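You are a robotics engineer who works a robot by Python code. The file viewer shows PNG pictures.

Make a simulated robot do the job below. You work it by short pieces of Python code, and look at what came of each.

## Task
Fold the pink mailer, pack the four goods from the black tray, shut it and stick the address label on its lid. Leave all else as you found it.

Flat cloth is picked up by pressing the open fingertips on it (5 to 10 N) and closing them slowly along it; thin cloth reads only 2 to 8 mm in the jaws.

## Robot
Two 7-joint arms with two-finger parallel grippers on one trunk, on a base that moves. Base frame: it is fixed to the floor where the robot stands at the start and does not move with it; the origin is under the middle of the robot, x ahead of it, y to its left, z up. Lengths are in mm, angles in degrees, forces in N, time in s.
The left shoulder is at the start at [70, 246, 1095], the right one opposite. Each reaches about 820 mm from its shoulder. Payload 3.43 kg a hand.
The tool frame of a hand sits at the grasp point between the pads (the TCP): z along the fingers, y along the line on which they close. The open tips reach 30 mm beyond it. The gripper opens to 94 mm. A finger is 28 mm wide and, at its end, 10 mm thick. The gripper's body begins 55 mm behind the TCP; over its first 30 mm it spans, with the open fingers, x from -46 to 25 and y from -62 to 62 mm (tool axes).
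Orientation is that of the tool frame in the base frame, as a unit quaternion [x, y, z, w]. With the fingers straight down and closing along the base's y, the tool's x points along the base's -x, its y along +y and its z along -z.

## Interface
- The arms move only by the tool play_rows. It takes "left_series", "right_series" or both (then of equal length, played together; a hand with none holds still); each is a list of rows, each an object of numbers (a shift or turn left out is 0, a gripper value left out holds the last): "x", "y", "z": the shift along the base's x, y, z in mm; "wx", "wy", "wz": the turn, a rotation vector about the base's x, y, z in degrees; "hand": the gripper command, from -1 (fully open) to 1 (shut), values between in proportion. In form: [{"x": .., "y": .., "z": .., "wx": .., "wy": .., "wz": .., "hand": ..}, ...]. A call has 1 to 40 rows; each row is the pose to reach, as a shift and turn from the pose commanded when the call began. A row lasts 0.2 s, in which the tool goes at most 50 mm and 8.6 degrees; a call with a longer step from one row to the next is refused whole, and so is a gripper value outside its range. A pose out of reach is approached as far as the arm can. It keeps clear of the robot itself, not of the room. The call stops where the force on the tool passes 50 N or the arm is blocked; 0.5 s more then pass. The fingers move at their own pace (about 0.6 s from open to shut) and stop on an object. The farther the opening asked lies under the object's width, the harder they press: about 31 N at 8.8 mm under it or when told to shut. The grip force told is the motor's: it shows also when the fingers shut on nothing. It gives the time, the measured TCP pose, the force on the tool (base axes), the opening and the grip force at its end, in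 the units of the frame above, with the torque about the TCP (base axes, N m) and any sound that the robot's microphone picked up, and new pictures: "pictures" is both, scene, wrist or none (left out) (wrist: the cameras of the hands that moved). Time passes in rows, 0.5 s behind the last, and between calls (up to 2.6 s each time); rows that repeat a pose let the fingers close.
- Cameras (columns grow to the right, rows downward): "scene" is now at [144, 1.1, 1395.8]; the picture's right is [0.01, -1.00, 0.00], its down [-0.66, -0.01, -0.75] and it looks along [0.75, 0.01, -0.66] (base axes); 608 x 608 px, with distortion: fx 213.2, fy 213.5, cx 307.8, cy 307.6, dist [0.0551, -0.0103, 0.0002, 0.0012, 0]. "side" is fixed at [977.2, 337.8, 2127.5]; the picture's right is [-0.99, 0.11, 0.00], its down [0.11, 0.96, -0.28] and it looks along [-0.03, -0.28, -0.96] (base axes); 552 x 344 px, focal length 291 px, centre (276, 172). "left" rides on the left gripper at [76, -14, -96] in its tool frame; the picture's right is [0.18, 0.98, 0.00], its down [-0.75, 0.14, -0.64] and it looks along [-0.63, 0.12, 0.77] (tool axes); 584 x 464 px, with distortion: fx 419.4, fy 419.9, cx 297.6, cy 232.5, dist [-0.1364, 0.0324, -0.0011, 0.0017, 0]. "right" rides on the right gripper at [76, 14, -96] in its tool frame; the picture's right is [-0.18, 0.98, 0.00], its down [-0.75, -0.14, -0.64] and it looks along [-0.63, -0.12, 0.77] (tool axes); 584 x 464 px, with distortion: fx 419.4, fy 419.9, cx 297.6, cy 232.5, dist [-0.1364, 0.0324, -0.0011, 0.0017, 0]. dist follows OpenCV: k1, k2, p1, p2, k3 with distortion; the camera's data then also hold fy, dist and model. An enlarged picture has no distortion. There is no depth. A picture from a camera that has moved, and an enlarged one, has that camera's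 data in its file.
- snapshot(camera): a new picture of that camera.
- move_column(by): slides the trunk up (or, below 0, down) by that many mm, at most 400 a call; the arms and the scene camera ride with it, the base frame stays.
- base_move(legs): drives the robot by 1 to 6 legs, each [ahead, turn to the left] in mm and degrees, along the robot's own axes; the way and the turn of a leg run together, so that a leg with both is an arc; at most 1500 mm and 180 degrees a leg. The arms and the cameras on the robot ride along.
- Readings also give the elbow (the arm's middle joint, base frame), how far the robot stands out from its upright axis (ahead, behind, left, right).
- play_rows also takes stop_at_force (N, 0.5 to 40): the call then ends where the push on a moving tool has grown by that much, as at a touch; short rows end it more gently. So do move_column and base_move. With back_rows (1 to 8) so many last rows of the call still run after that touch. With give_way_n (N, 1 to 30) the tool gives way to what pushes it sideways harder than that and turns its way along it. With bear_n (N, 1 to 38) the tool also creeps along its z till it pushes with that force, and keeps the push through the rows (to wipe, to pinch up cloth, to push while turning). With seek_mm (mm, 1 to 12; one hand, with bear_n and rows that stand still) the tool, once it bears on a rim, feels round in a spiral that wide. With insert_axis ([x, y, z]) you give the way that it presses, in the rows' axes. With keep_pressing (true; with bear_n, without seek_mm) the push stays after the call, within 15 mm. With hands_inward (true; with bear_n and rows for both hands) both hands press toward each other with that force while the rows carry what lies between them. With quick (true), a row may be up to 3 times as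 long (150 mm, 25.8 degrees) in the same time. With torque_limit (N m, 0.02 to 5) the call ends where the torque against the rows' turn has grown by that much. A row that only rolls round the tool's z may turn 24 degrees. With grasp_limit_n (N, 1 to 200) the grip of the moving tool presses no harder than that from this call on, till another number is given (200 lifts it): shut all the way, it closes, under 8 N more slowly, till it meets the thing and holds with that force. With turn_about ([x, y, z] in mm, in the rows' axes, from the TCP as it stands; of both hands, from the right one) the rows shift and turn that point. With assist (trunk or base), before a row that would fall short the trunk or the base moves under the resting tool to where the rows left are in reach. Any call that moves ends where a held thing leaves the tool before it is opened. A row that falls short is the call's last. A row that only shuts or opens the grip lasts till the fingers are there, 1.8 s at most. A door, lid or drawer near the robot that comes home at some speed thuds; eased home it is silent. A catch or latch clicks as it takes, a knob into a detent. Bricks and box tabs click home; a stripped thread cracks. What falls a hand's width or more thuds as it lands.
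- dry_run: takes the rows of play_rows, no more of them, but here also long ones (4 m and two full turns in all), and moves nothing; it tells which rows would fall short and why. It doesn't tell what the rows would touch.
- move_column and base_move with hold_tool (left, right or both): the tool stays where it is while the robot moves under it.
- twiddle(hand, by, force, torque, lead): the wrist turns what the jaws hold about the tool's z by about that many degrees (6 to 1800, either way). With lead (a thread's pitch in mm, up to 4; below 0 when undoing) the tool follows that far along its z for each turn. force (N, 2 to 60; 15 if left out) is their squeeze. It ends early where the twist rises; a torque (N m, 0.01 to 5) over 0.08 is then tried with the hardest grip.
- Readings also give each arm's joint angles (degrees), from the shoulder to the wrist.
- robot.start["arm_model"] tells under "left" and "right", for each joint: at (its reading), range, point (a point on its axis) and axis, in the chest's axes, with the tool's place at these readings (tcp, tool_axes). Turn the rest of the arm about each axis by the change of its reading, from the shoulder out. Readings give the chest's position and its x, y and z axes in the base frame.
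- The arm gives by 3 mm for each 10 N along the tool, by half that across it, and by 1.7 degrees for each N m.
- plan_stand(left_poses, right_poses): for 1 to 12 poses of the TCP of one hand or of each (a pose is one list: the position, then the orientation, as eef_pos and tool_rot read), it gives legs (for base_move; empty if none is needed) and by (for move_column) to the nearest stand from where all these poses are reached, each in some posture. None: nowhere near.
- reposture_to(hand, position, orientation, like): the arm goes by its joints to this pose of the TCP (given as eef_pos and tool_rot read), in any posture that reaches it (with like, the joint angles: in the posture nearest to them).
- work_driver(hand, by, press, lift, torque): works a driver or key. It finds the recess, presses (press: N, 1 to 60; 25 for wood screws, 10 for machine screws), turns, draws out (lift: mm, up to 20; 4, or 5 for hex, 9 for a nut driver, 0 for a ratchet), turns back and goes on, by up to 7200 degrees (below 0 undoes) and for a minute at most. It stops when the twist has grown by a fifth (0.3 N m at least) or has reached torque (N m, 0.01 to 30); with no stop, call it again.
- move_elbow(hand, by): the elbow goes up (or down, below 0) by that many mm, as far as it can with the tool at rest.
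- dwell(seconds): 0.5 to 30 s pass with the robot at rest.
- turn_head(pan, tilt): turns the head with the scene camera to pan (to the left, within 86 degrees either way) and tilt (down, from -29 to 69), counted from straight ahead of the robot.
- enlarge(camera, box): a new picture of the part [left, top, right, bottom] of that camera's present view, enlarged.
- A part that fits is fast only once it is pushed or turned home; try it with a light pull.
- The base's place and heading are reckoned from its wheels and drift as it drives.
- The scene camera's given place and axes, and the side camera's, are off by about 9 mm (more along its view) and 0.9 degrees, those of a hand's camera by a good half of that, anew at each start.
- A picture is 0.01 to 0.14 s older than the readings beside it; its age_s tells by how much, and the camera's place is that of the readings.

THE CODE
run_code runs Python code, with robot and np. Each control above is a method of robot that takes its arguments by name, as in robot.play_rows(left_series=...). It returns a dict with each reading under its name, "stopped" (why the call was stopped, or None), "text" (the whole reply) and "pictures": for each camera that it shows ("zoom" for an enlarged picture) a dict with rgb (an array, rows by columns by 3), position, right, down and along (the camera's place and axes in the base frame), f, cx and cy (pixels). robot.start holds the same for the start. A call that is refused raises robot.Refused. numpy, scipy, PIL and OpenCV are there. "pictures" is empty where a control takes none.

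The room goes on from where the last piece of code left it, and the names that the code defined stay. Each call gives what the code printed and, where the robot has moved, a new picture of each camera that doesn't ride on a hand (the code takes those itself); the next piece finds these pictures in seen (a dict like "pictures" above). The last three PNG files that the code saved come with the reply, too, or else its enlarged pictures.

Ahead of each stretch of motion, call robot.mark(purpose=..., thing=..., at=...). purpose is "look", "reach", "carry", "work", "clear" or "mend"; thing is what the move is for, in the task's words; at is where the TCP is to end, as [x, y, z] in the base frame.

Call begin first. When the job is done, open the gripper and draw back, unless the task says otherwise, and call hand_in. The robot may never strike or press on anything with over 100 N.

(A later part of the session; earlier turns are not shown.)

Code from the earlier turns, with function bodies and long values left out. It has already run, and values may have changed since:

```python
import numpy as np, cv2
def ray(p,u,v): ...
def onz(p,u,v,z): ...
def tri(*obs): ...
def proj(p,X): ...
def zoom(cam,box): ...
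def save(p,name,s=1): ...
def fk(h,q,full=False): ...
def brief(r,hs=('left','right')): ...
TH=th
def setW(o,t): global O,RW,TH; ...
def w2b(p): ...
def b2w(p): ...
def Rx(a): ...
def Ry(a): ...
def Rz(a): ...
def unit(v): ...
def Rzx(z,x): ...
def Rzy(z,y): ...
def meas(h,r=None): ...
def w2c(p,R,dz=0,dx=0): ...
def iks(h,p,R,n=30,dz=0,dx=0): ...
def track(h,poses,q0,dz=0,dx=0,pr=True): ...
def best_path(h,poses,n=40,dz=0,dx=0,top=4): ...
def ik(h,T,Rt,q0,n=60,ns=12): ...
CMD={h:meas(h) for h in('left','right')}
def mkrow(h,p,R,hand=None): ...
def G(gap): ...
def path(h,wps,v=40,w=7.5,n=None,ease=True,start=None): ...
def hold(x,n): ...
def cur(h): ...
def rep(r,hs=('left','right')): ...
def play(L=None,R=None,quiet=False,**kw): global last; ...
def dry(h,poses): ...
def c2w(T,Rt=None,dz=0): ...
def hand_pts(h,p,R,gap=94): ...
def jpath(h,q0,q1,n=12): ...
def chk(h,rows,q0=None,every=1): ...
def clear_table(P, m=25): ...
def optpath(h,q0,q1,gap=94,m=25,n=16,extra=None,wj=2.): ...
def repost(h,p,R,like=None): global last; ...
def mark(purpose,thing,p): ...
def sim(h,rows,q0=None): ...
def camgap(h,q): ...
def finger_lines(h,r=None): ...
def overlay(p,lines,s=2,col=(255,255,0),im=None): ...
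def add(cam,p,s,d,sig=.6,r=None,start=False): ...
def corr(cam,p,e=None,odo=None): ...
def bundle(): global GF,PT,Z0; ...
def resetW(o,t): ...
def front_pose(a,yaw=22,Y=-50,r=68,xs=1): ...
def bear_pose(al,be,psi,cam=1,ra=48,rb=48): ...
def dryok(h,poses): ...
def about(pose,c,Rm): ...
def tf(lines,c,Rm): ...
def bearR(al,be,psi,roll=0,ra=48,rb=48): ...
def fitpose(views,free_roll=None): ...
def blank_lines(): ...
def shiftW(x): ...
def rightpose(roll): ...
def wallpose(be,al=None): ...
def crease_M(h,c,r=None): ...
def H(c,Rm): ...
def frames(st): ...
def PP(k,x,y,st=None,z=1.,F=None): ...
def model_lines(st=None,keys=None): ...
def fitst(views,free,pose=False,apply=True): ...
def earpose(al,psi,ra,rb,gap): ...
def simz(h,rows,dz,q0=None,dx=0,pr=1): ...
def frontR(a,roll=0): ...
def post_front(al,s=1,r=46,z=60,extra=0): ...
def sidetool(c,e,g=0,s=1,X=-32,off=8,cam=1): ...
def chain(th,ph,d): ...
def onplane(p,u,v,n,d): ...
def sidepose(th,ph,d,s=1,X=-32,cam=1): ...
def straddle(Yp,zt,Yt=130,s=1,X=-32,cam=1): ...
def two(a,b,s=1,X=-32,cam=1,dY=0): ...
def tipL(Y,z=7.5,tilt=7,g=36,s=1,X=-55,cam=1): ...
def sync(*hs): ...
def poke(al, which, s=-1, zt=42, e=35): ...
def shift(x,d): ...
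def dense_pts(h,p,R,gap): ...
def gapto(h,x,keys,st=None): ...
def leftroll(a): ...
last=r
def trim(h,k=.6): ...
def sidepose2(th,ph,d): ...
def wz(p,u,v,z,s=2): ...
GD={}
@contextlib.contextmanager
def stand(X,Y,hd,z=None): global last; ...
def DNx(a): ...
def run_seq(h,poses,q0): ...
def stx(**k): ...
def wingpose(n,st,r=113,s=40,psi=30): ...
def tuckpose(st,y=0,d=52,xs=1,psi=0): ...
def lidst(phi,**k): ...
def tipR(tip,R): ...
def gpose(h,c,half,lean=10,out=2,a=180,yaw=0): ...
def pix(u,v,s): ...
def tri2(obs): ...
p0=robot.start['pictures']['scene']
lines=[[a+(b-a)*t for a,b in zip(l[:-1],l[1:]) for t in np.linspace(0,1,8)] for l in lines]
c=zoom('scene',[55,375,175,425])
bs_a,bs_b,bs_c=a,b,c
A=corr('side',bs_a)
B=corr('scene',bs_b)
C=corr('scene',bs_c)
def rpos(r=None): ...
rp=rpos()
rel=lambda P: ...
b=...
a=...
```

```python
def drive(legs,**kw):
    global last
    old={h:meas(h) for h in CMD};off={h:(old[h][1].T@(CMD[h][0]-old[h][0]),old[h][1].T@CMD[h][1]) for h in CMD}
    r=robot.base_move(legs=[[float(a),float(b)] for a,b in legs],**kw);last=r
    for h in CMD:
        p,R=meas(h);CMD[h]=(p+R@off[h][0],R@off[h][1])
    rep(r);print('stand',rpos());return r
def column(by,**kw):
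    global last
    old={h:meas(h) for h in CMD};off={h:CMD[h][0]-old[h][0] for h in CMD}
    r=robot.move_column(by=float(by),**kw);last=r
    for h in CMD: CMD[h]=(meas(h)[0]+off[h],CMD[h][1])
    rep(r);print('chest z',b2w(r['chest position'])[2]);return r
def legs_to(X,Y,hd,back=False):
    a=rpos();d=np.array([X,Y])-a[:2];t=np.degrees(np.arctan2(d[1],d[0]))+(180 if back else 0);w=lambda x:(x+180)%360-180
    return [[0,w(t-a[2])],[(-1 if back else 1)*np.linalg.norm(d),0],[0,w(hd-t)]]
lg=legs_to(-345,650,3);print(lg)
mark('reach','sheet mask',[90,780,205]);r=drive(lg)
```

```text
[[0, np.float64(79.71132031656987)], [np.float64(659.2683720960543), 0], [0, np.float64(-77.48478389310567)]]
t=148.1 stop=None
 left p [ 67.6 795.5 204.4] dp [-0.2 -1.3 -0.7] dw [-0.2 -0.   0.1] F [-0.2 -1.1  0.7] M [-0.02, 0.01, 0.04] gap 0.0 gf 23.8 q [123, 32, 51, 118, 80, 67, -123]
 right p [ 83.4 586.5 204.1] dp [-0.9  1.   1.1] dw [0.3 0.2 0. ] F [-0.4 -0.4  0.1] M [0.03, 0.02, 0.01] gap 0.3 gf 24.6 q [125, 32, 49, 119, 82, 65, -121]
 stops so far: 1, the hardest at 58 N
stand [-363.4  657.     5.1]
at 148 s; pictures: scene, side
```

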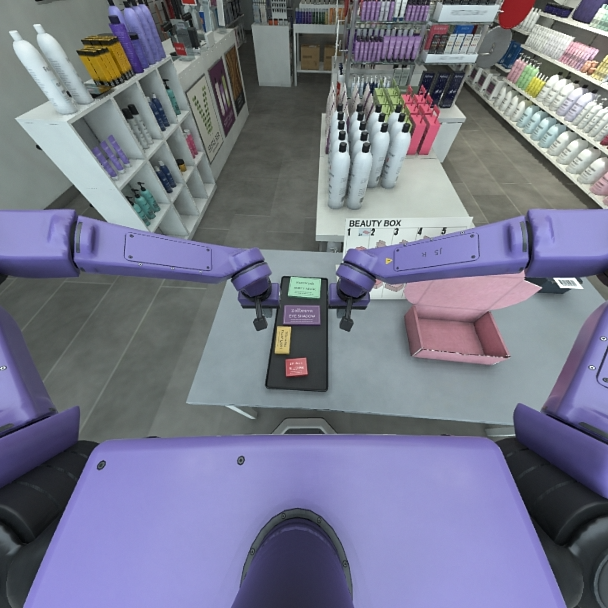

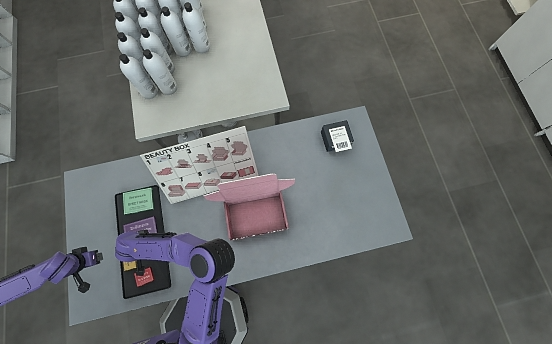

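```python
g1=zoom('scene',[272,268,338,334]);save(g1,'a.png',1.6)
g2=zoom('scene',[260,320,336,396]);save(g2,'b.png',1.6)
wl=robot.snapshot(camera='left')['pictures']['left'];wr=robot.snapshot(camera='right')['pictures']['right']
save(np.hstack([wl['rgb'],wr['rgb']]),'c.png',1.4);print(GD)
```

```text
{'green': array([[350.1, 774.3,  13. ],
       [351. , 645.1,  13. ],
       [251.4, 645.4,  13. ],
       [251.4, 773.6,  13. ]]), 'purple': array([[203.4, 779.6,  14.5],
       [216.4, 642. ,  14.5],
       [133.4, 635.1,  14.5],
       [120.5, 772.1,  14.5]]), 'yellow': array([[109.3, 790.7,  15.5],
       [112.8, 741.8,  15.5],
       [ 13.4, 734.8,  15.5],
       [ 10.5, 783.8,  15.5]]), 'red': array([[ -9.6, 742.9,  16.5],
       [  3.5, 674.7,  16.5],
       [-51.6, 666. ,  16.5],
       [-63.9, 733.5,  16.5]])}
at 148 s; pictures: a.png, b.png, c.png
```

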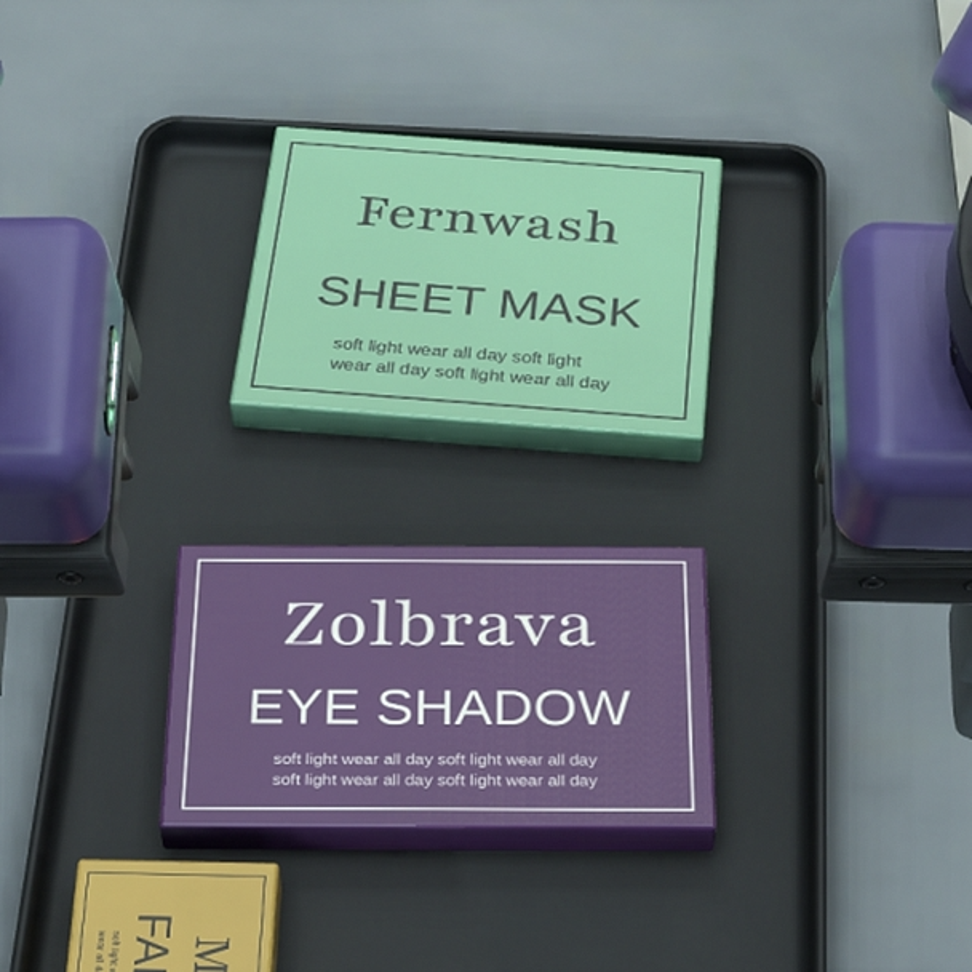

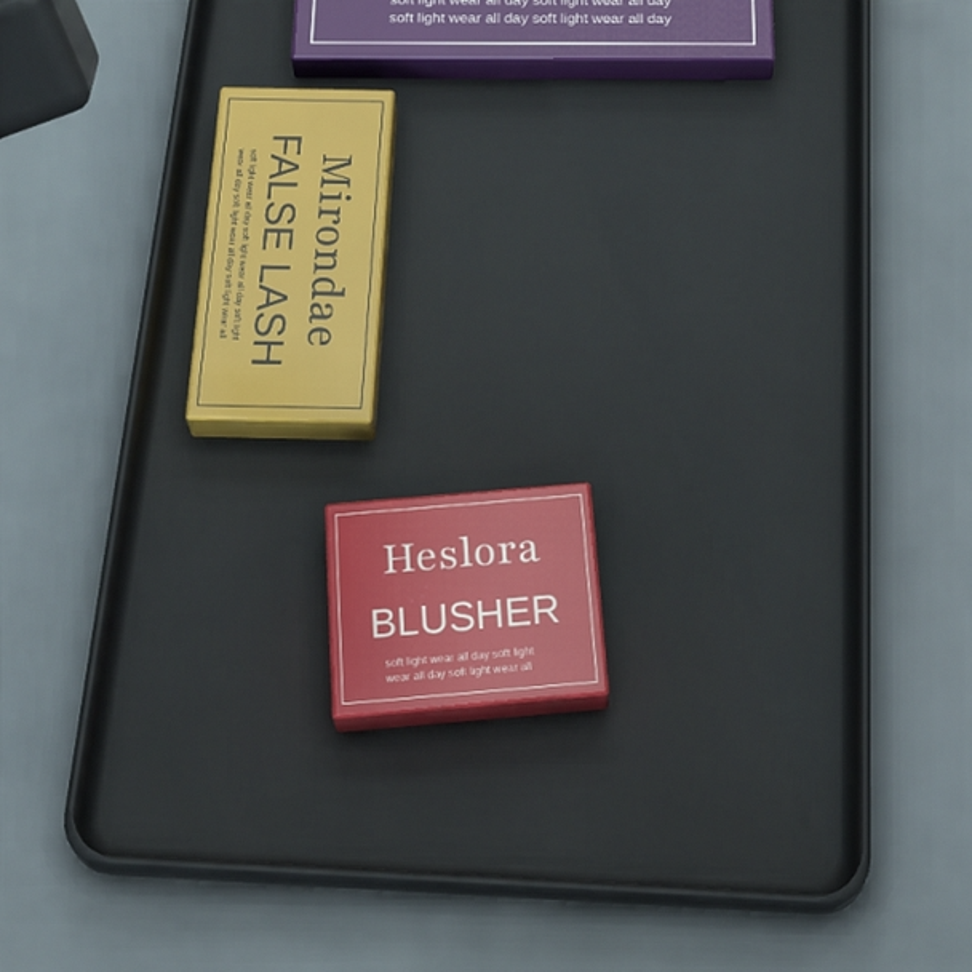

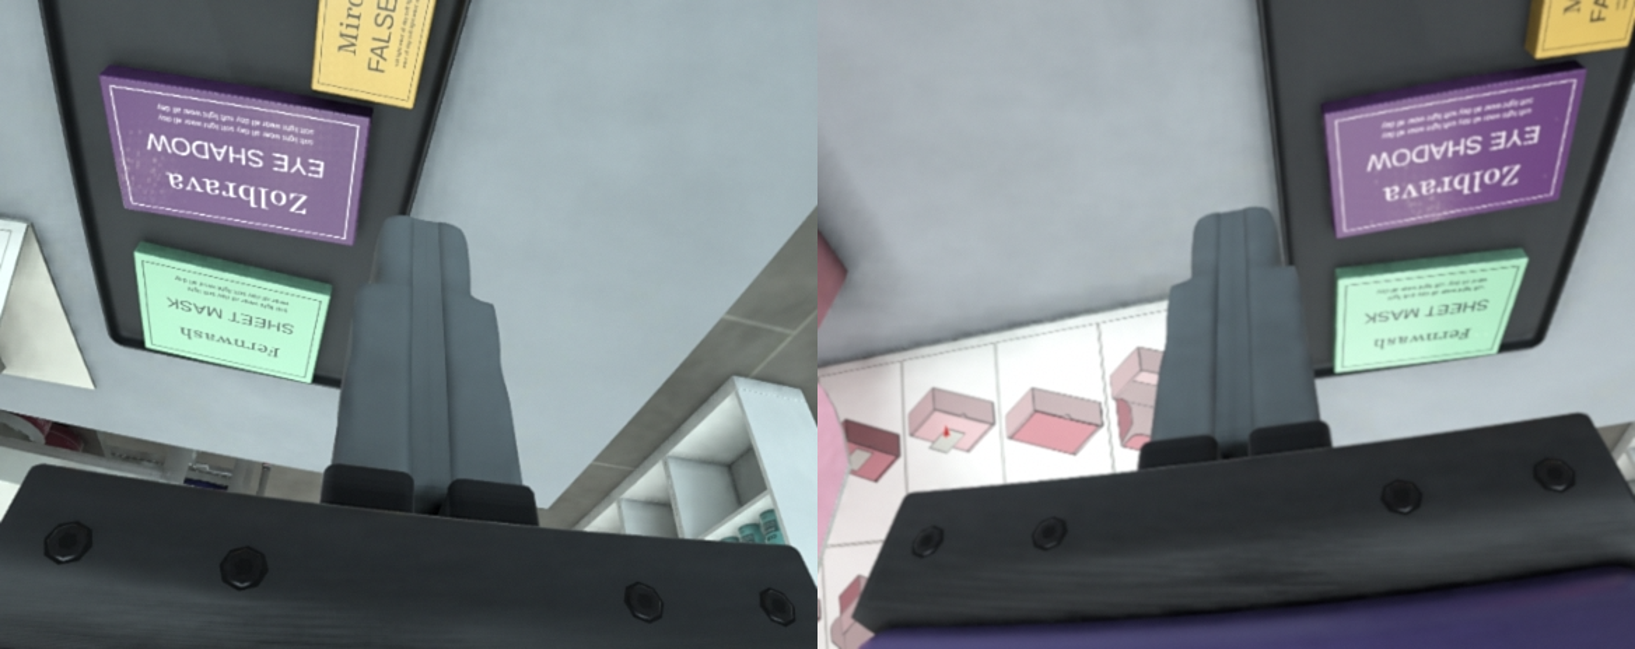

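```python
A=corr('scene',g1);B=corr('scene',g2);L_=corr('left',wl);R_=corr('right',wr);off=584*1.4
P={}
for n,a,l,r in(('gFL',(275,126),(311,381),(1497,354)),('gFR',(723,158),(144,349),(1334,373)),('gNR',(704,440),(134,252),(1336,276)),('gNL',(230,402),(331,291),(1528,257)),
  ('pFL',(181,546),(354,244),(1560,197)),('pFR',(706,547),(123,208),(1336,237)),('pNR',(716,828),(100,77),(1323,112)),('pNL',(162,826),(371,116),(1586,68))):
    x,e=tri2([(A,*a,1.6),(L_,*l,1.4),(R_,r[0]-off,r[1],1.4)]);x2,e2=tri2([(L_,*l,1.4),(R_,r[0]-off,r[1],1.4)]);P[n]=x;print(n,x,round(e,1),'| wrists',x2,round(e2,1),'| scene z18',wz(A,*a,18,1.6))
for n,a in(('gNLb',(233,425)),('gNRb',(701,462)),('rimL',(125,250)),('rimLin',(150,250)),('rimR',(828,300)),('rimRin',(810,300))): print(n,wz(A,*a,6,1.6),wz(A,*a,12,1.6))
for n,pts in(('yel',((220,87),(394,90),(372,424),(186,420))),('red',((324,503),(590,482),(609,692),(332,717)))):
    print(n,[wz(B,*a,19.5,1.6) for a in pts])
```

```text
gFL [356.1 774.9   9.3] 1.2 | wrists [355.4 774.1   9.8] 0.4 | scene z18 [348.6 774.7  18. ]
gFR [354.4 644.2  12.3] 2.4 | wrists [356.  643.3  11.3] 2.2 | scene z18 [349.2 645.6  18. ]
gNR [256.1 644.3   8.8] 3.1 | wrists [256.1 643.8   8.6] 2.8 | scene z18 [250.  645.4  18. ]
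gNL [256.9 775.2   7. ] 1.2 | wrists [255.2 774.4   8.1] 0.0 | scene z18 [250.4 774.   18. ]
pFL [206.4 781.6  11.9] 1.6 | wrists [206.  781.5  12. ] 1.4 | scene z18 [202.9 780.4  18. ]
pFR [217.9 642.4  13.7] 2.2 | wrists [217.6 642.2  13.7] 1.9 | scene z18 [215.6 642.9  18. ]
pNR [136.2 635.3  10.8] 2.4 | wrists [136.2 635.3  10.7] 2.4 | scene z18 [132.3 635.7  18. ]
pNL [123.8 774.2  10.3] 0.9 | wrists [123.7 774.3  10.2] 0.8 | scene z18 [120.  772.9  18. ]
gNLb [251.3 774.2   6. ] [247.1 773.2  12. ]
gNRb [251.2 645.6   6. ] [246.9 645.7  12. ]
rimL [308.9 813.1   6. ] [304.2 811.8  12. ]
rimLin [309.6 806.1   6. ] [304.9 804.8  12. ]
rimR [310.2 613.1   6. ] [305.5 613.4  12. ]
rimRin [309.7 618.1   6. ] [305.  618.5  12. ]
yel [array([108. , 792. ,  19.5]), array([111.7, 742.9,  19.5]), array([ 12.9, 735.8,  19.5]), array([  9.5, 784.8,  19.5])]
red [array([ -9.6, 745.3,  19.5]), array([  2.4, 677. ,  19.5]), array([-51.3, 667.3,  19.5]), array([-63.7, 735.4,  19.5])]
at 148 s; pictures: none, as the robot has not moved
```

```python
GC=np.array([299,709.8,0]);LEAN=10
for zc in(358,330):
  with stand(*rpos(),zc):
    for h in('left','right'):
        run_seq(h,[('above',*gpose(h,GC+[0,0,40],78.5,lean=LEAN,out=1)),('grip',*gpose(h,GC+[0,0,7],75,lean=LEAN,out=1))],last[h+'_joint angles'])
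print(b2w(last['chest position']))
```

```text
above [  94.    5.   56.   47.   92.   71. -167.] err 0 j4max 47 cam 115 elbow [-26. 933. 362.]
   grip [  89.    3.   58.   42.   90.   69. -167.] err 0 j4max 42 cam 116 elbow [-26. 923. 337.]
   above [  97.    8.   54.   55.   92.   69. -152.] err 0 j4max 55 cam 117 elbow [ 18. 429. 377.]
   grip [  92.    6.   55.   51.   90.   67. -151.] err 0 j4max 51 cam 117 elbow [ 18. 437. 352.]
   above [  97.    6.   57.   49.   93.   73. -167.] err 0 j4max 49 cam 115 elbow [-27. 938. 351.]
   grip [  93.    4.   58.   46.   90.   72. -167.] err 0 j4max 46 cam 115 elbow [-25. 930. 327.]
   above [ 101.    9.   54.   57.   92.   71. -152.] err 0 j4max 57 cam 117 elbow [ 17. 424. 366.]
   grip [  96.    7.   55.   54.   90.   70. -152.] err 0 j4max 54 cam 117 elbow [ 18. 431. 343.]
[-362.6  655.1  423.7]
at 148 s; pictures: none, as the robot has not moved
```

```python
hov={h:gpose(h,GC+[0,0,42],79,lean=LEAN,out=1) for h in('left','right')}
mark('reach','sheet mask',hov['left'][0]);column(-60)
rows={h:path(h,[(hov[h][0]+[-45,0,18],hov[h][1],1),hov[h]+(1,)]) for h in hov}
n=max(len(x) for x in rows.values());rows={h:path(h,[(hov[h][0]+[-45,0,18],hov[h][1],1),hov[h]+(1,)],n=n) for h in hov}
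ok=[dryok(h,rows[h]+[gpose(h,GC+[0,0,5],73,lean=LEAN,out=1)]) for h in hov];print(ok)
if all(o[0] for o in ok):
    r=play(L=rows['left'],R=rows['right'],pictures='wrist');wl=r['pictures']['left'];wr=r['pictures']['right'];save(wl,'a.png',1.6);save(wr,'b.png',1.6)
    g1=zoom('scene',[268,255,342,329]);save(g1,'c.png',1.6)
```

```text
t=149.4 stop=None
 left p [ 67.3 794.8 145.8] dp [-0.2 -1.3 -0.7] dw [-0.2 -0.2  0.1] F [-1.1 -1.2 -0.8] M [-0.01, 0.02, 0.03] gap 0.0 gf 24.1 q [123, 32, 51, 118, 81, 67, -123]
 right p [ 82.7 585.7 145.3] dp [-0.9  1.   1.1] dw [0.2 0.2 0.2] F [-1.3  0.   0. ] M [-0.03, 0.02, -0.02] gap 0.3 gf 24.6 q [125, 32, 49, 119, 83, 65, -121]
 stops so far: 1, the hardest at 58 N
chest z 363.20000000000005
[(True, 'every row is in reach'), (True, 'every row is in reach')]
t=151.6 stop=None
 left p [290.8 790.   68.8] dp [-3.   0.7 -2.7] dw [-0.3  0.1  0. ] F [-0.3  0.1 -0.1] M [0.04, 0.03, 0.01] gap 0.0 gf 24.1 q [94, 6, 56, 48, 93, 70, -166]
 right p [294.2 632.7  71.8] dp [0.4 2.4 0.3] dw [0.4 0.4 0.1] F [-0.3  0.5 -0.1] M [-0.02, -0.03, 0.0] gap 0.3 gf 24.4 q [97, 7, 54, 54, 93, 69, -152]
 left joints allow a turn about the tool's z of: [0.0, -340.0]
 right joints allow a turn about the tool's z of: [320.0, -20.0]
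 stops so far: 1, the hardest at 58 N
at 152 s; pictures: scene, side, a.png, b.png, c.png
```

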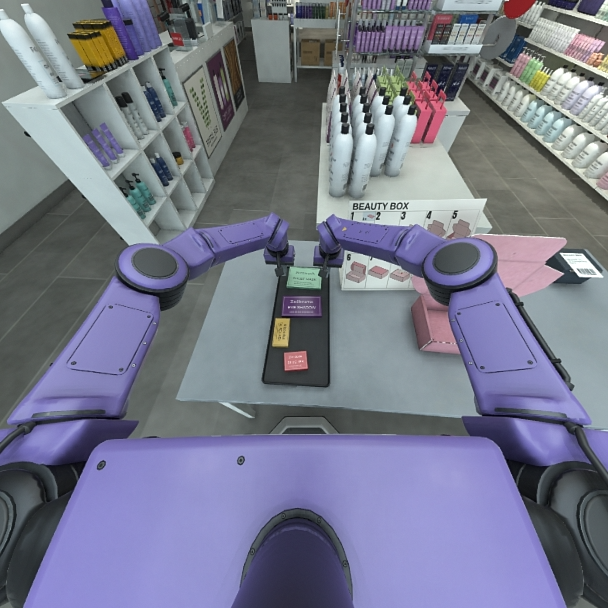

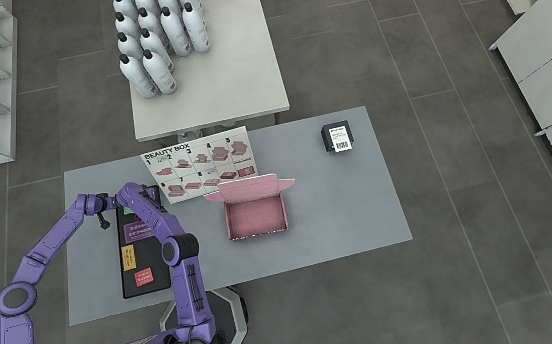

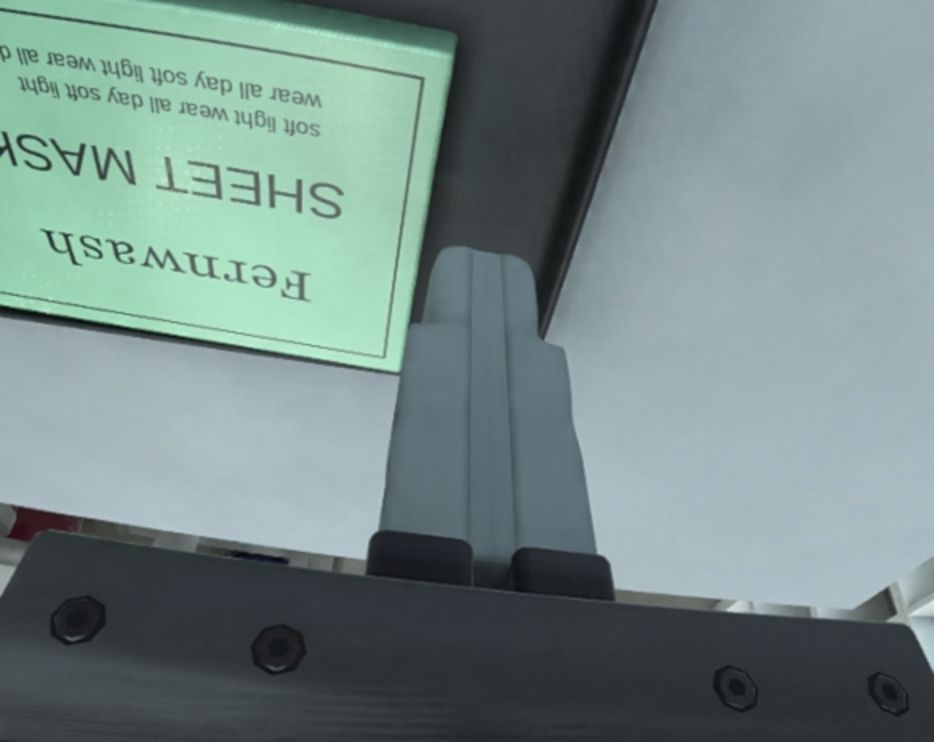

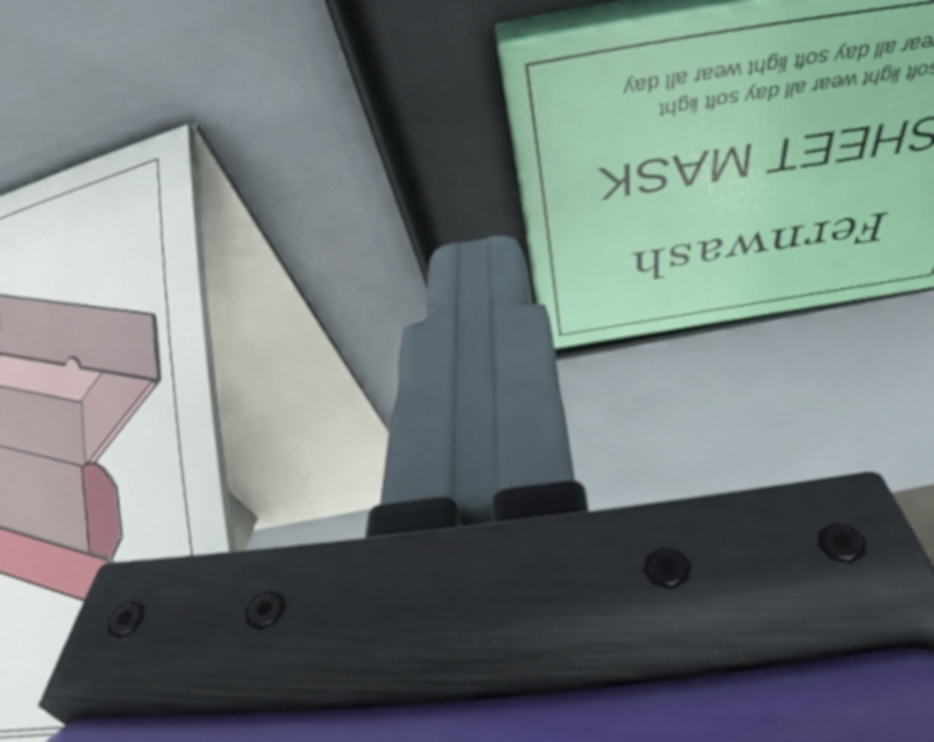

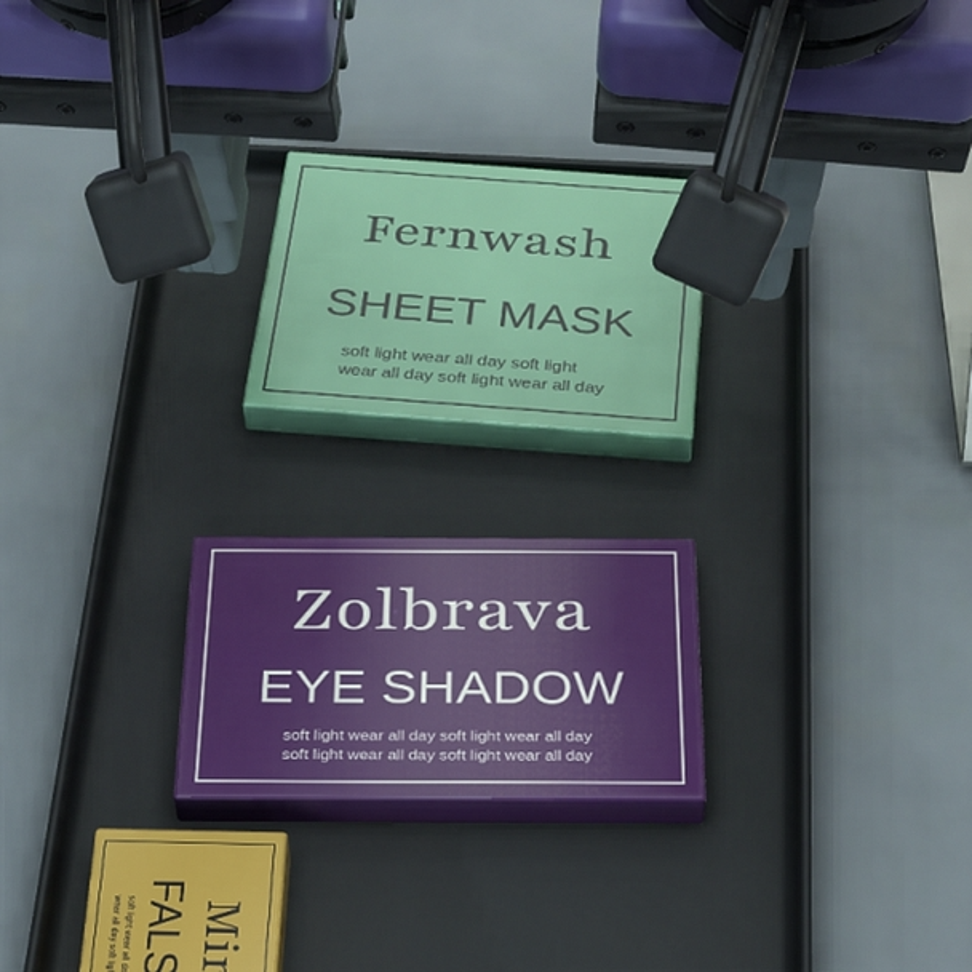

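```python
A=corr('scene',g1);L_=corr('left',wl);R_=corr('right',wr)
print('text',tri2([(L_,341,200,1.6),(R_,0,0,1.6)])[0] if 0 else '')
for n,a,w,cam in(('NL',(244,405),(455,55),L_),('FL',(287,152),(400,373),L_),('NR',(694,440),(497,43),R_)):
    print(n,*tri2([(A,*a,1.6),(cam,*w,1.6)]),wz(cam,*w,15,1.6),wz(A,*a,15,1.6))
print('FR',wz(R_,556,350,15,1.6))
print('K right edge', tri2([(L_,42,229,1.6),(R_,637,254,1.6)]), tri2([(L_,310,272,1.6),(R_,886,213,1.6)]))
for n,cam,pts in(('rimL',L_,((640,10),(655,10),(540,300),(553,300))),('rimR',R_,((348,10),(328,10),(430,225),(410,225)))):
    print(n,[wz(cam,*a,11,1.6) for a in pts])
for h,cam,pts in(('left',L_,((428,290),(536,300))),('right',R_,((428,285),(531,275)))):
    p,R=meas(h);n=R[:,0];print(h,[R.T@(onplane(cam,*pix(*a,1.6),n,n@p+14)-p) for a in pts],p+30*R[:,2])
```

```text
text 
NL [258.1 775.1   7.7] 0.4003515832571862 [255.1 774.8  15. ] [252.2 774.1  15. ]
FL [346.2 774.3  20.2] 0.4886373207830038 [353.1 774.5  15. ] [350.6 774.8  15. ]
NR [252.3 645.6  14.7] 0.5713393756960047 [252.2 646.2  15. ] [252. 645.  15.]
FR [350.7 649.2  15. ]
K right edge (array([318.5, 675.2,  15. ]), np.float64(0.9337384942265904)) (array([319.3, 747. ,  13.5]), np.float64(0.767054306997394))
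rimL [array([240.2, 807.7,  11. ]), array([239.5, 810.4,  11. ]), array([317.9, 808.3,  11. ]), array([317. , 811.7,  11. ])]
rimR [array([240.1, 616.8,  11. ]), array([239.2, 612.7,  11. ]), array([298.3, 621. ,  11. ]), array([297. , 615.8,  11. ])]
left [array([ 14. , -12.3,   9.4]), array([14. ,  7.4, 12.1])] [296.  789.4  39.3]
right [array([14. , -9.3, 17.2]), array([14. , 12. , 14.5])] [299.2 633.4  42.2]
at 152 s; pictures: none, as the robot has not moved
```

```python
def rel_to(h,p,R=None):
    m=meas(h);return (CMD[h][0]+np.array(p,float)-m[0],CMD[h][1] if R is None else R@m[1].T@CMD[h][1])
tg={}
for h,y in(('left',790.5),('right',632.8)):
    R=meas(h)[1];tg[h]=rel_to(h,np.array([300,y,7.3])-30*R[:,2])
mark('reach','sheet mask',tg['left'][0])
r=play(L=path('left',[tg['left']],n=6),R=path('right',[tg['right']],n=6),stop_at_force=3,pictures='wrist')
for h in tg: p,R=meas(h);print(h,p+30*R[:,2])
save(np.hstack([r['pictures']['left']['rgb'],r['pictures']['right']['rgb']]),'a.png',1.5)
```

```text
t=153.6 stop=None
 left p [297.2 790.2  37.8] dp [-0.7 -0.3 -1.8] dw [-0.3 -0.1  0. ] F [-0.9  0.2  0.2] M [0.0, 0.01, -0.01] gap 0.0 gf 24.1 q [89, 3, 56, 41, 93, 68, -168]
 right p [294.1 632.5  37.9] dp [-0.5  2.8  1.3] dw [0.3 0.3 0.1] F [ 0.2  0.2 -0.1] M [0.01, -0.02, 0.01] gap 0.3 gf 24.2 q [92, 6, 53, 51, 92, 66, -152]
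 left joints allow a turn about the tool's z of: [0.0, -340.0]
 right joints allow a turn about the tool's z of: [320.0, -20.0]
 stops so far: 1, the hardest at 58 N
left [302.4 789.5   8.3]
right [299.2 633.2   8.3]
at 154 s; pictures: scene, side, a.png
```

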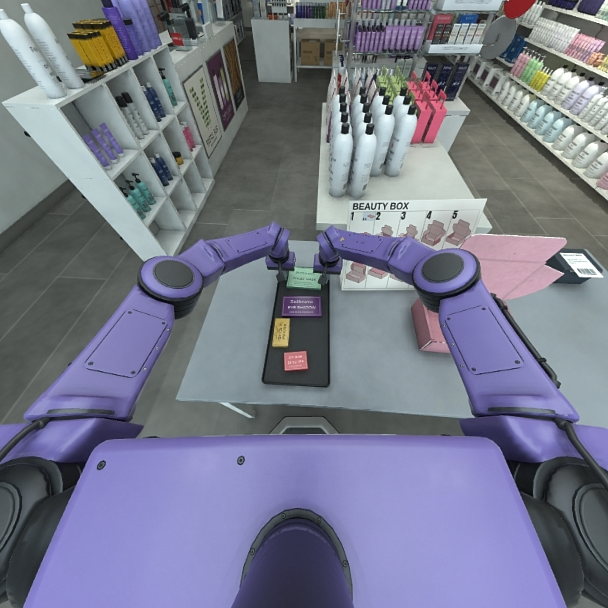

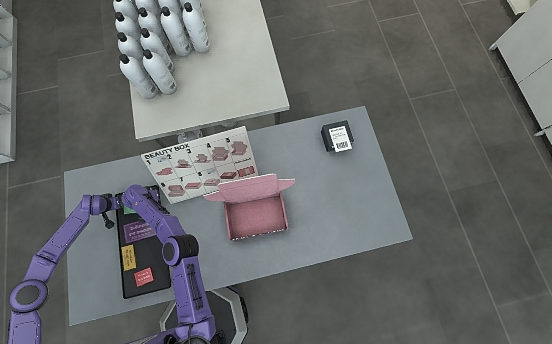

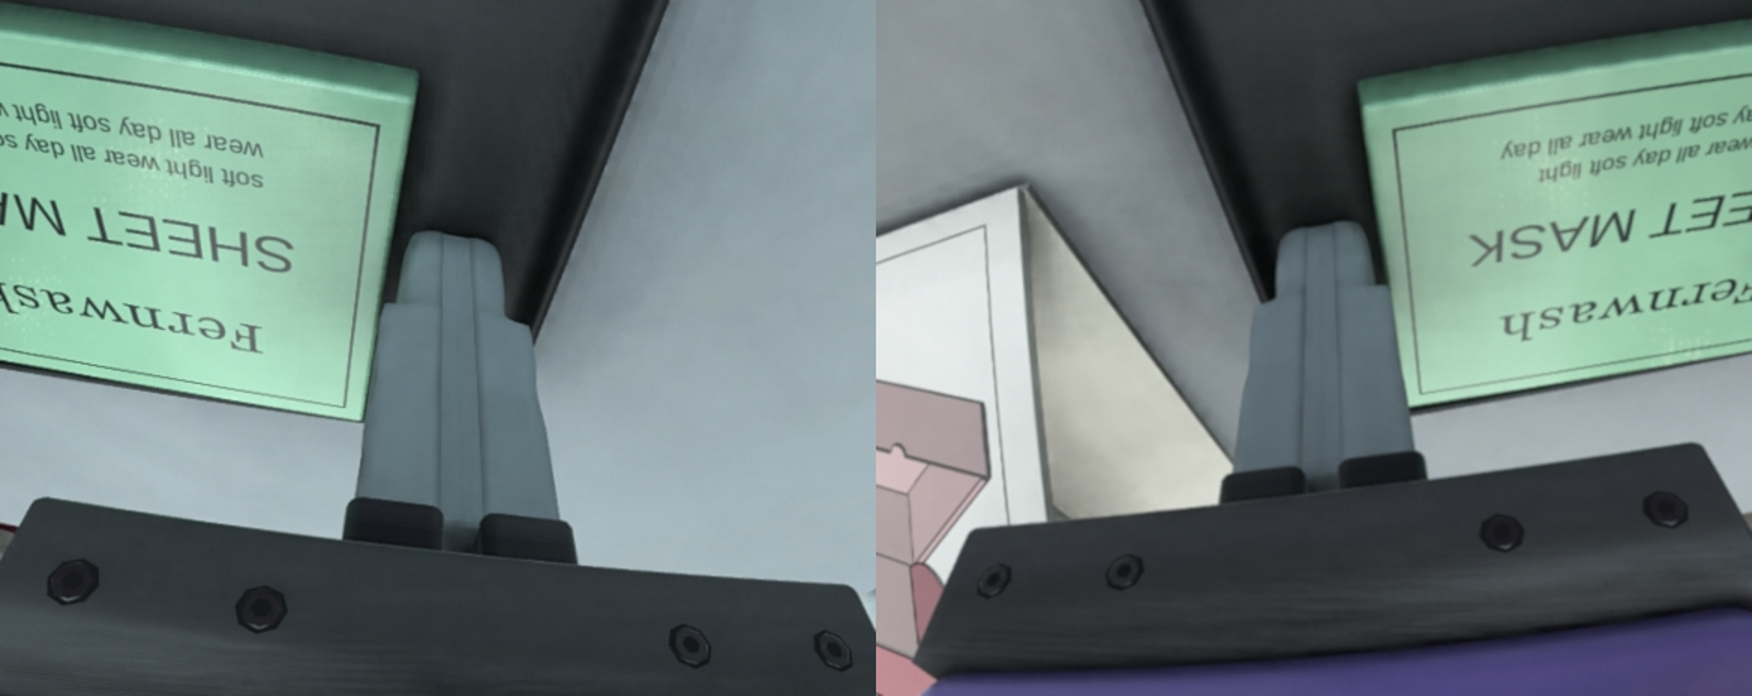

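```python
rows={h:[(CMD[h][0]+[0,0,-.8*i],CMD[h][1],1) for i in range(1,9)] for h in('left','right')}
mark('reach','sheet mask',rows['left'][3][0])
c0={h:CMD[h] for h in CMD};m0={h:meas(h) for h in CMD}
r=play(L=rows['left'],R=rows['right'],stop_at_force=2.5)
for h in tg: p,R=meas(h);print(h,p+30*R[:,2])
```

```text
t=155.4 stop=stopped in row 6 (left hand): the force on the tool changed by as much as was asked; the commanded pose now lies on the row's line, as far along as the tool got
 left p [296.2 791.5  35.2] dp [0. 0. 0.] dw [0. 0. 0.] F [ 0.3 -0.7  0.6] M [0.0, 0.03, 0.03] gap 0.0 gf 24.0 q [88, 3, 56, 41, 93, 68, -168]
 right p [292.9 631.9  33.6] dp [0. 0. 0.] dw [0. 0. 0.] F [-0.5 -1.   0.1] M [-0.02, 0.0, 0.01] gap 0.3 gf 24.1 q [92, 6, 53, 51, 92, 66, -151]
 left joints allow a turn about the tool's z of: [0.0, -340.0]
 right joints allow a turn about the tool's z of: [320.0, -20.0]
 stops so far: 1, the hardest at 58 N
 stopped in row 6 (left hand): the force on the tool changed by as much as was asked; the commanded pose now lies on the row's line, as far along as the tool got
left [301.4 790.8   5.7]
right [298.1 632.6   4. ]
at 155 s; pictures: scene, side
```

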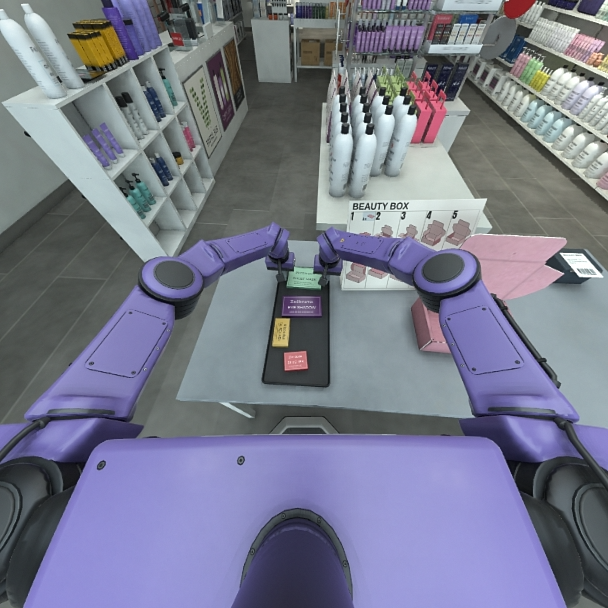

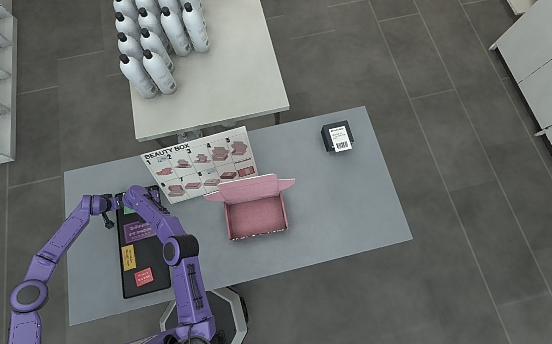

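```python
rows={}
for h,dx,dz in(('left',-25,0.3),('right',-22,1.)):
    p,R=CMD[h];tip=p+30*R[:,2];R1=gpose(h,GC,75,lean=3,out=4)[1]
    rows[h]=[(p,R,1)]*2+path(h,[tipR(tip+[dx,0,dz],R1)+(1,)],n=6)
print([dryok(h,rows[h]) for h in rows])
mark('carry','sheet mask',rows['right'][-1][0])
r=play(L=rows['left'],R=rows['right'],bear_n=5,hands_inward=True,pictures='wrist')
for h in tg: p,R=meas(h);print(h,p+30*R[:,2])
save(np.hstack([r['pictures']['left']['rgb'],r['pictures']['right']['rgb']]),'a.png',1.5)
```

```text
[(True, 'every row is in reach'), (True, 'every row is in reach')]
t=157.3 stop=None
 left p [278.8 785.1  35.5] dp [0. 0. 0.] dw [0. 0. 0.] F [0.3 5.4 0.6] M [0.15, -0.11, 0.0] gap 0.0 gf 23.9 q [88, 3, 57, 41, 95, 74, -172]
 right p [277.3 635.4  36.6] dp [0. 0. 0.] dw [0. 0. 0.] F [ 1.7 -5.1  1.5] M [-0.14, -0.11, 0.02] gap 0.3 gf 24.0 q [92, 6, 55, 50, 95, 71, -156]
 left hand out of reach, approached as far as the arm can: row 7 (row 7: joint 7 at its end (1 is at the shoulder); short by 2.0 mm and 1.0 degrees)
 left joints allow a turn about the tool's z of: [0.0, -340.0]
 right joints allow a turn about the tool's z of: [330.0, -10.0]
 stops so far: 1, the hardest at 58 N
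left [281.2 783.5   5.6]
right [279.3 637.1   6.7]
at 157 s; pictures: scene, side, a.png
```

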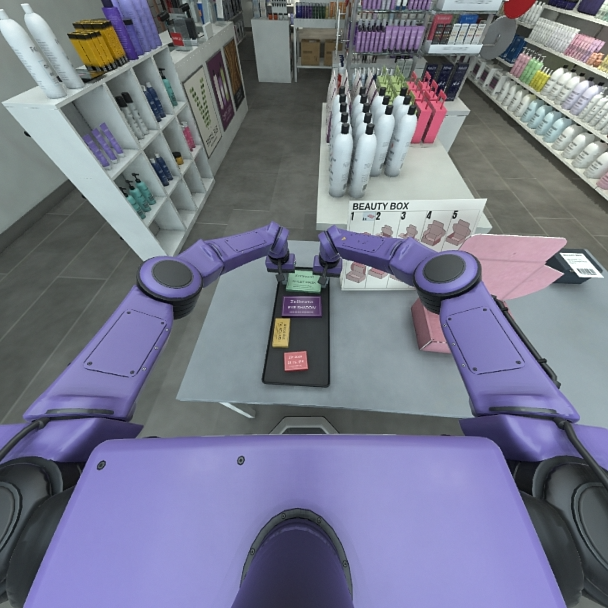

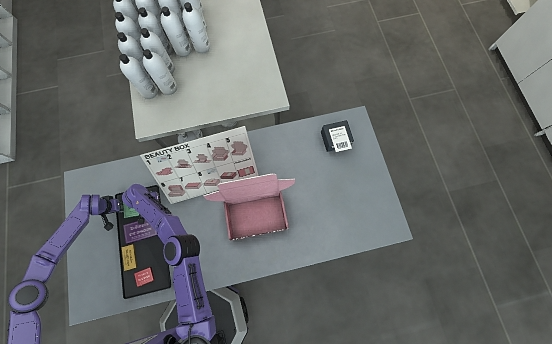

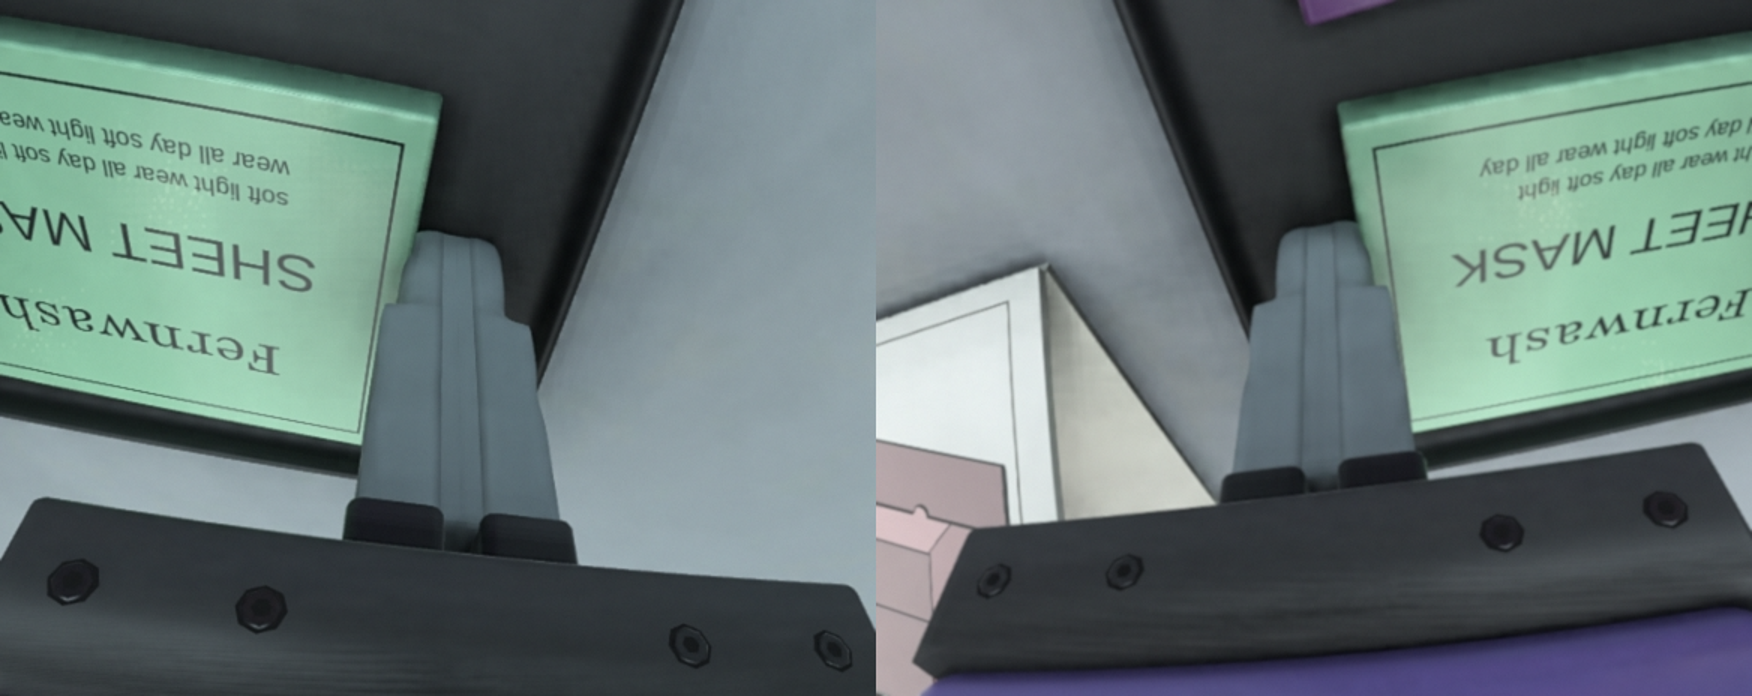

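```python
def both(wps,n=None,hold=0,v=40):
    """wps: shifts (and optional turn about the middle) for the two hands together"""
    c=sum(CMD[h][0]+30*CMD[h][1][:,2] for h in CMD)/2
    mid=path('right',[(c+np.array(w[0],float),w[1] if len(w)>1 else np.eye(3),1) for w in wps],v=v,n=n,start=(c,np.eye(3),1))
    return {h:[CMD[h]+(1,)]*hold+[(m[0]+m[1]@(CMD[h][0]-c),m[1]@CMD[h][1],1) for m in mid] for h in CMD}
rows=both([([-3,0,18],),([-14,0,45],)],n=5,hold=4)
print([dryok(h,rows[h]) for h in rows])
mark('carry','sheet mask',rows['right'][-1][0])
r=play(L=rows['left'],R=rows['right'],bear_n=13,hands_inward=True,pictures='wrist')
for h in tg: p,R=meas(h);print(h,p+30*R[:,2],R[:,2])
save(np.hstack([r['pictures']['left']['rgb'],r['pictures']['right']['rgb']]),'a.png',1.5)
g1=zoom('scene',[268,245,342,319]);save(g1,'c.png',1.4)
```

```text
[(True, 'every row is in reach'), (True, 'every row is in reach')]
t=159.8 stop=None
 left p [265.9 785.6  81.2] dp [0. 0. 0.] dw [0. 0. 0.] F [ 0.5 14.1 -0.5] M [0.35, 0.0, 0.02] gap 0.0 gf 23.6 q [96, 8, 57, 54, 94, 75, -167]
 right p [262.5 637.1  79.4] dp [0. 0. 0.] dw [0. 0. 0.] F [ -0.8 -14.8  -0.5] M [-0.37, -0.0, -0.03] gap 0.3 gf 24.3 q [98, 10, 56, 60, 94, 73, -152]
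 left joints allow a turn about the tool's z of: [0.0, -340.0]
 right joints allow a turn about the tool's z of: [330.0, -20.0]
 stops so far: 1, the hardest at 58 N
left [268.1 784.3  51.3] [ 0.1 -0.  -1. ]
right [264.4 638.6  49.5] [ 0.1  0.1 -1. ]
at 160 s; pictures: scene, side, a.png, c.png
```

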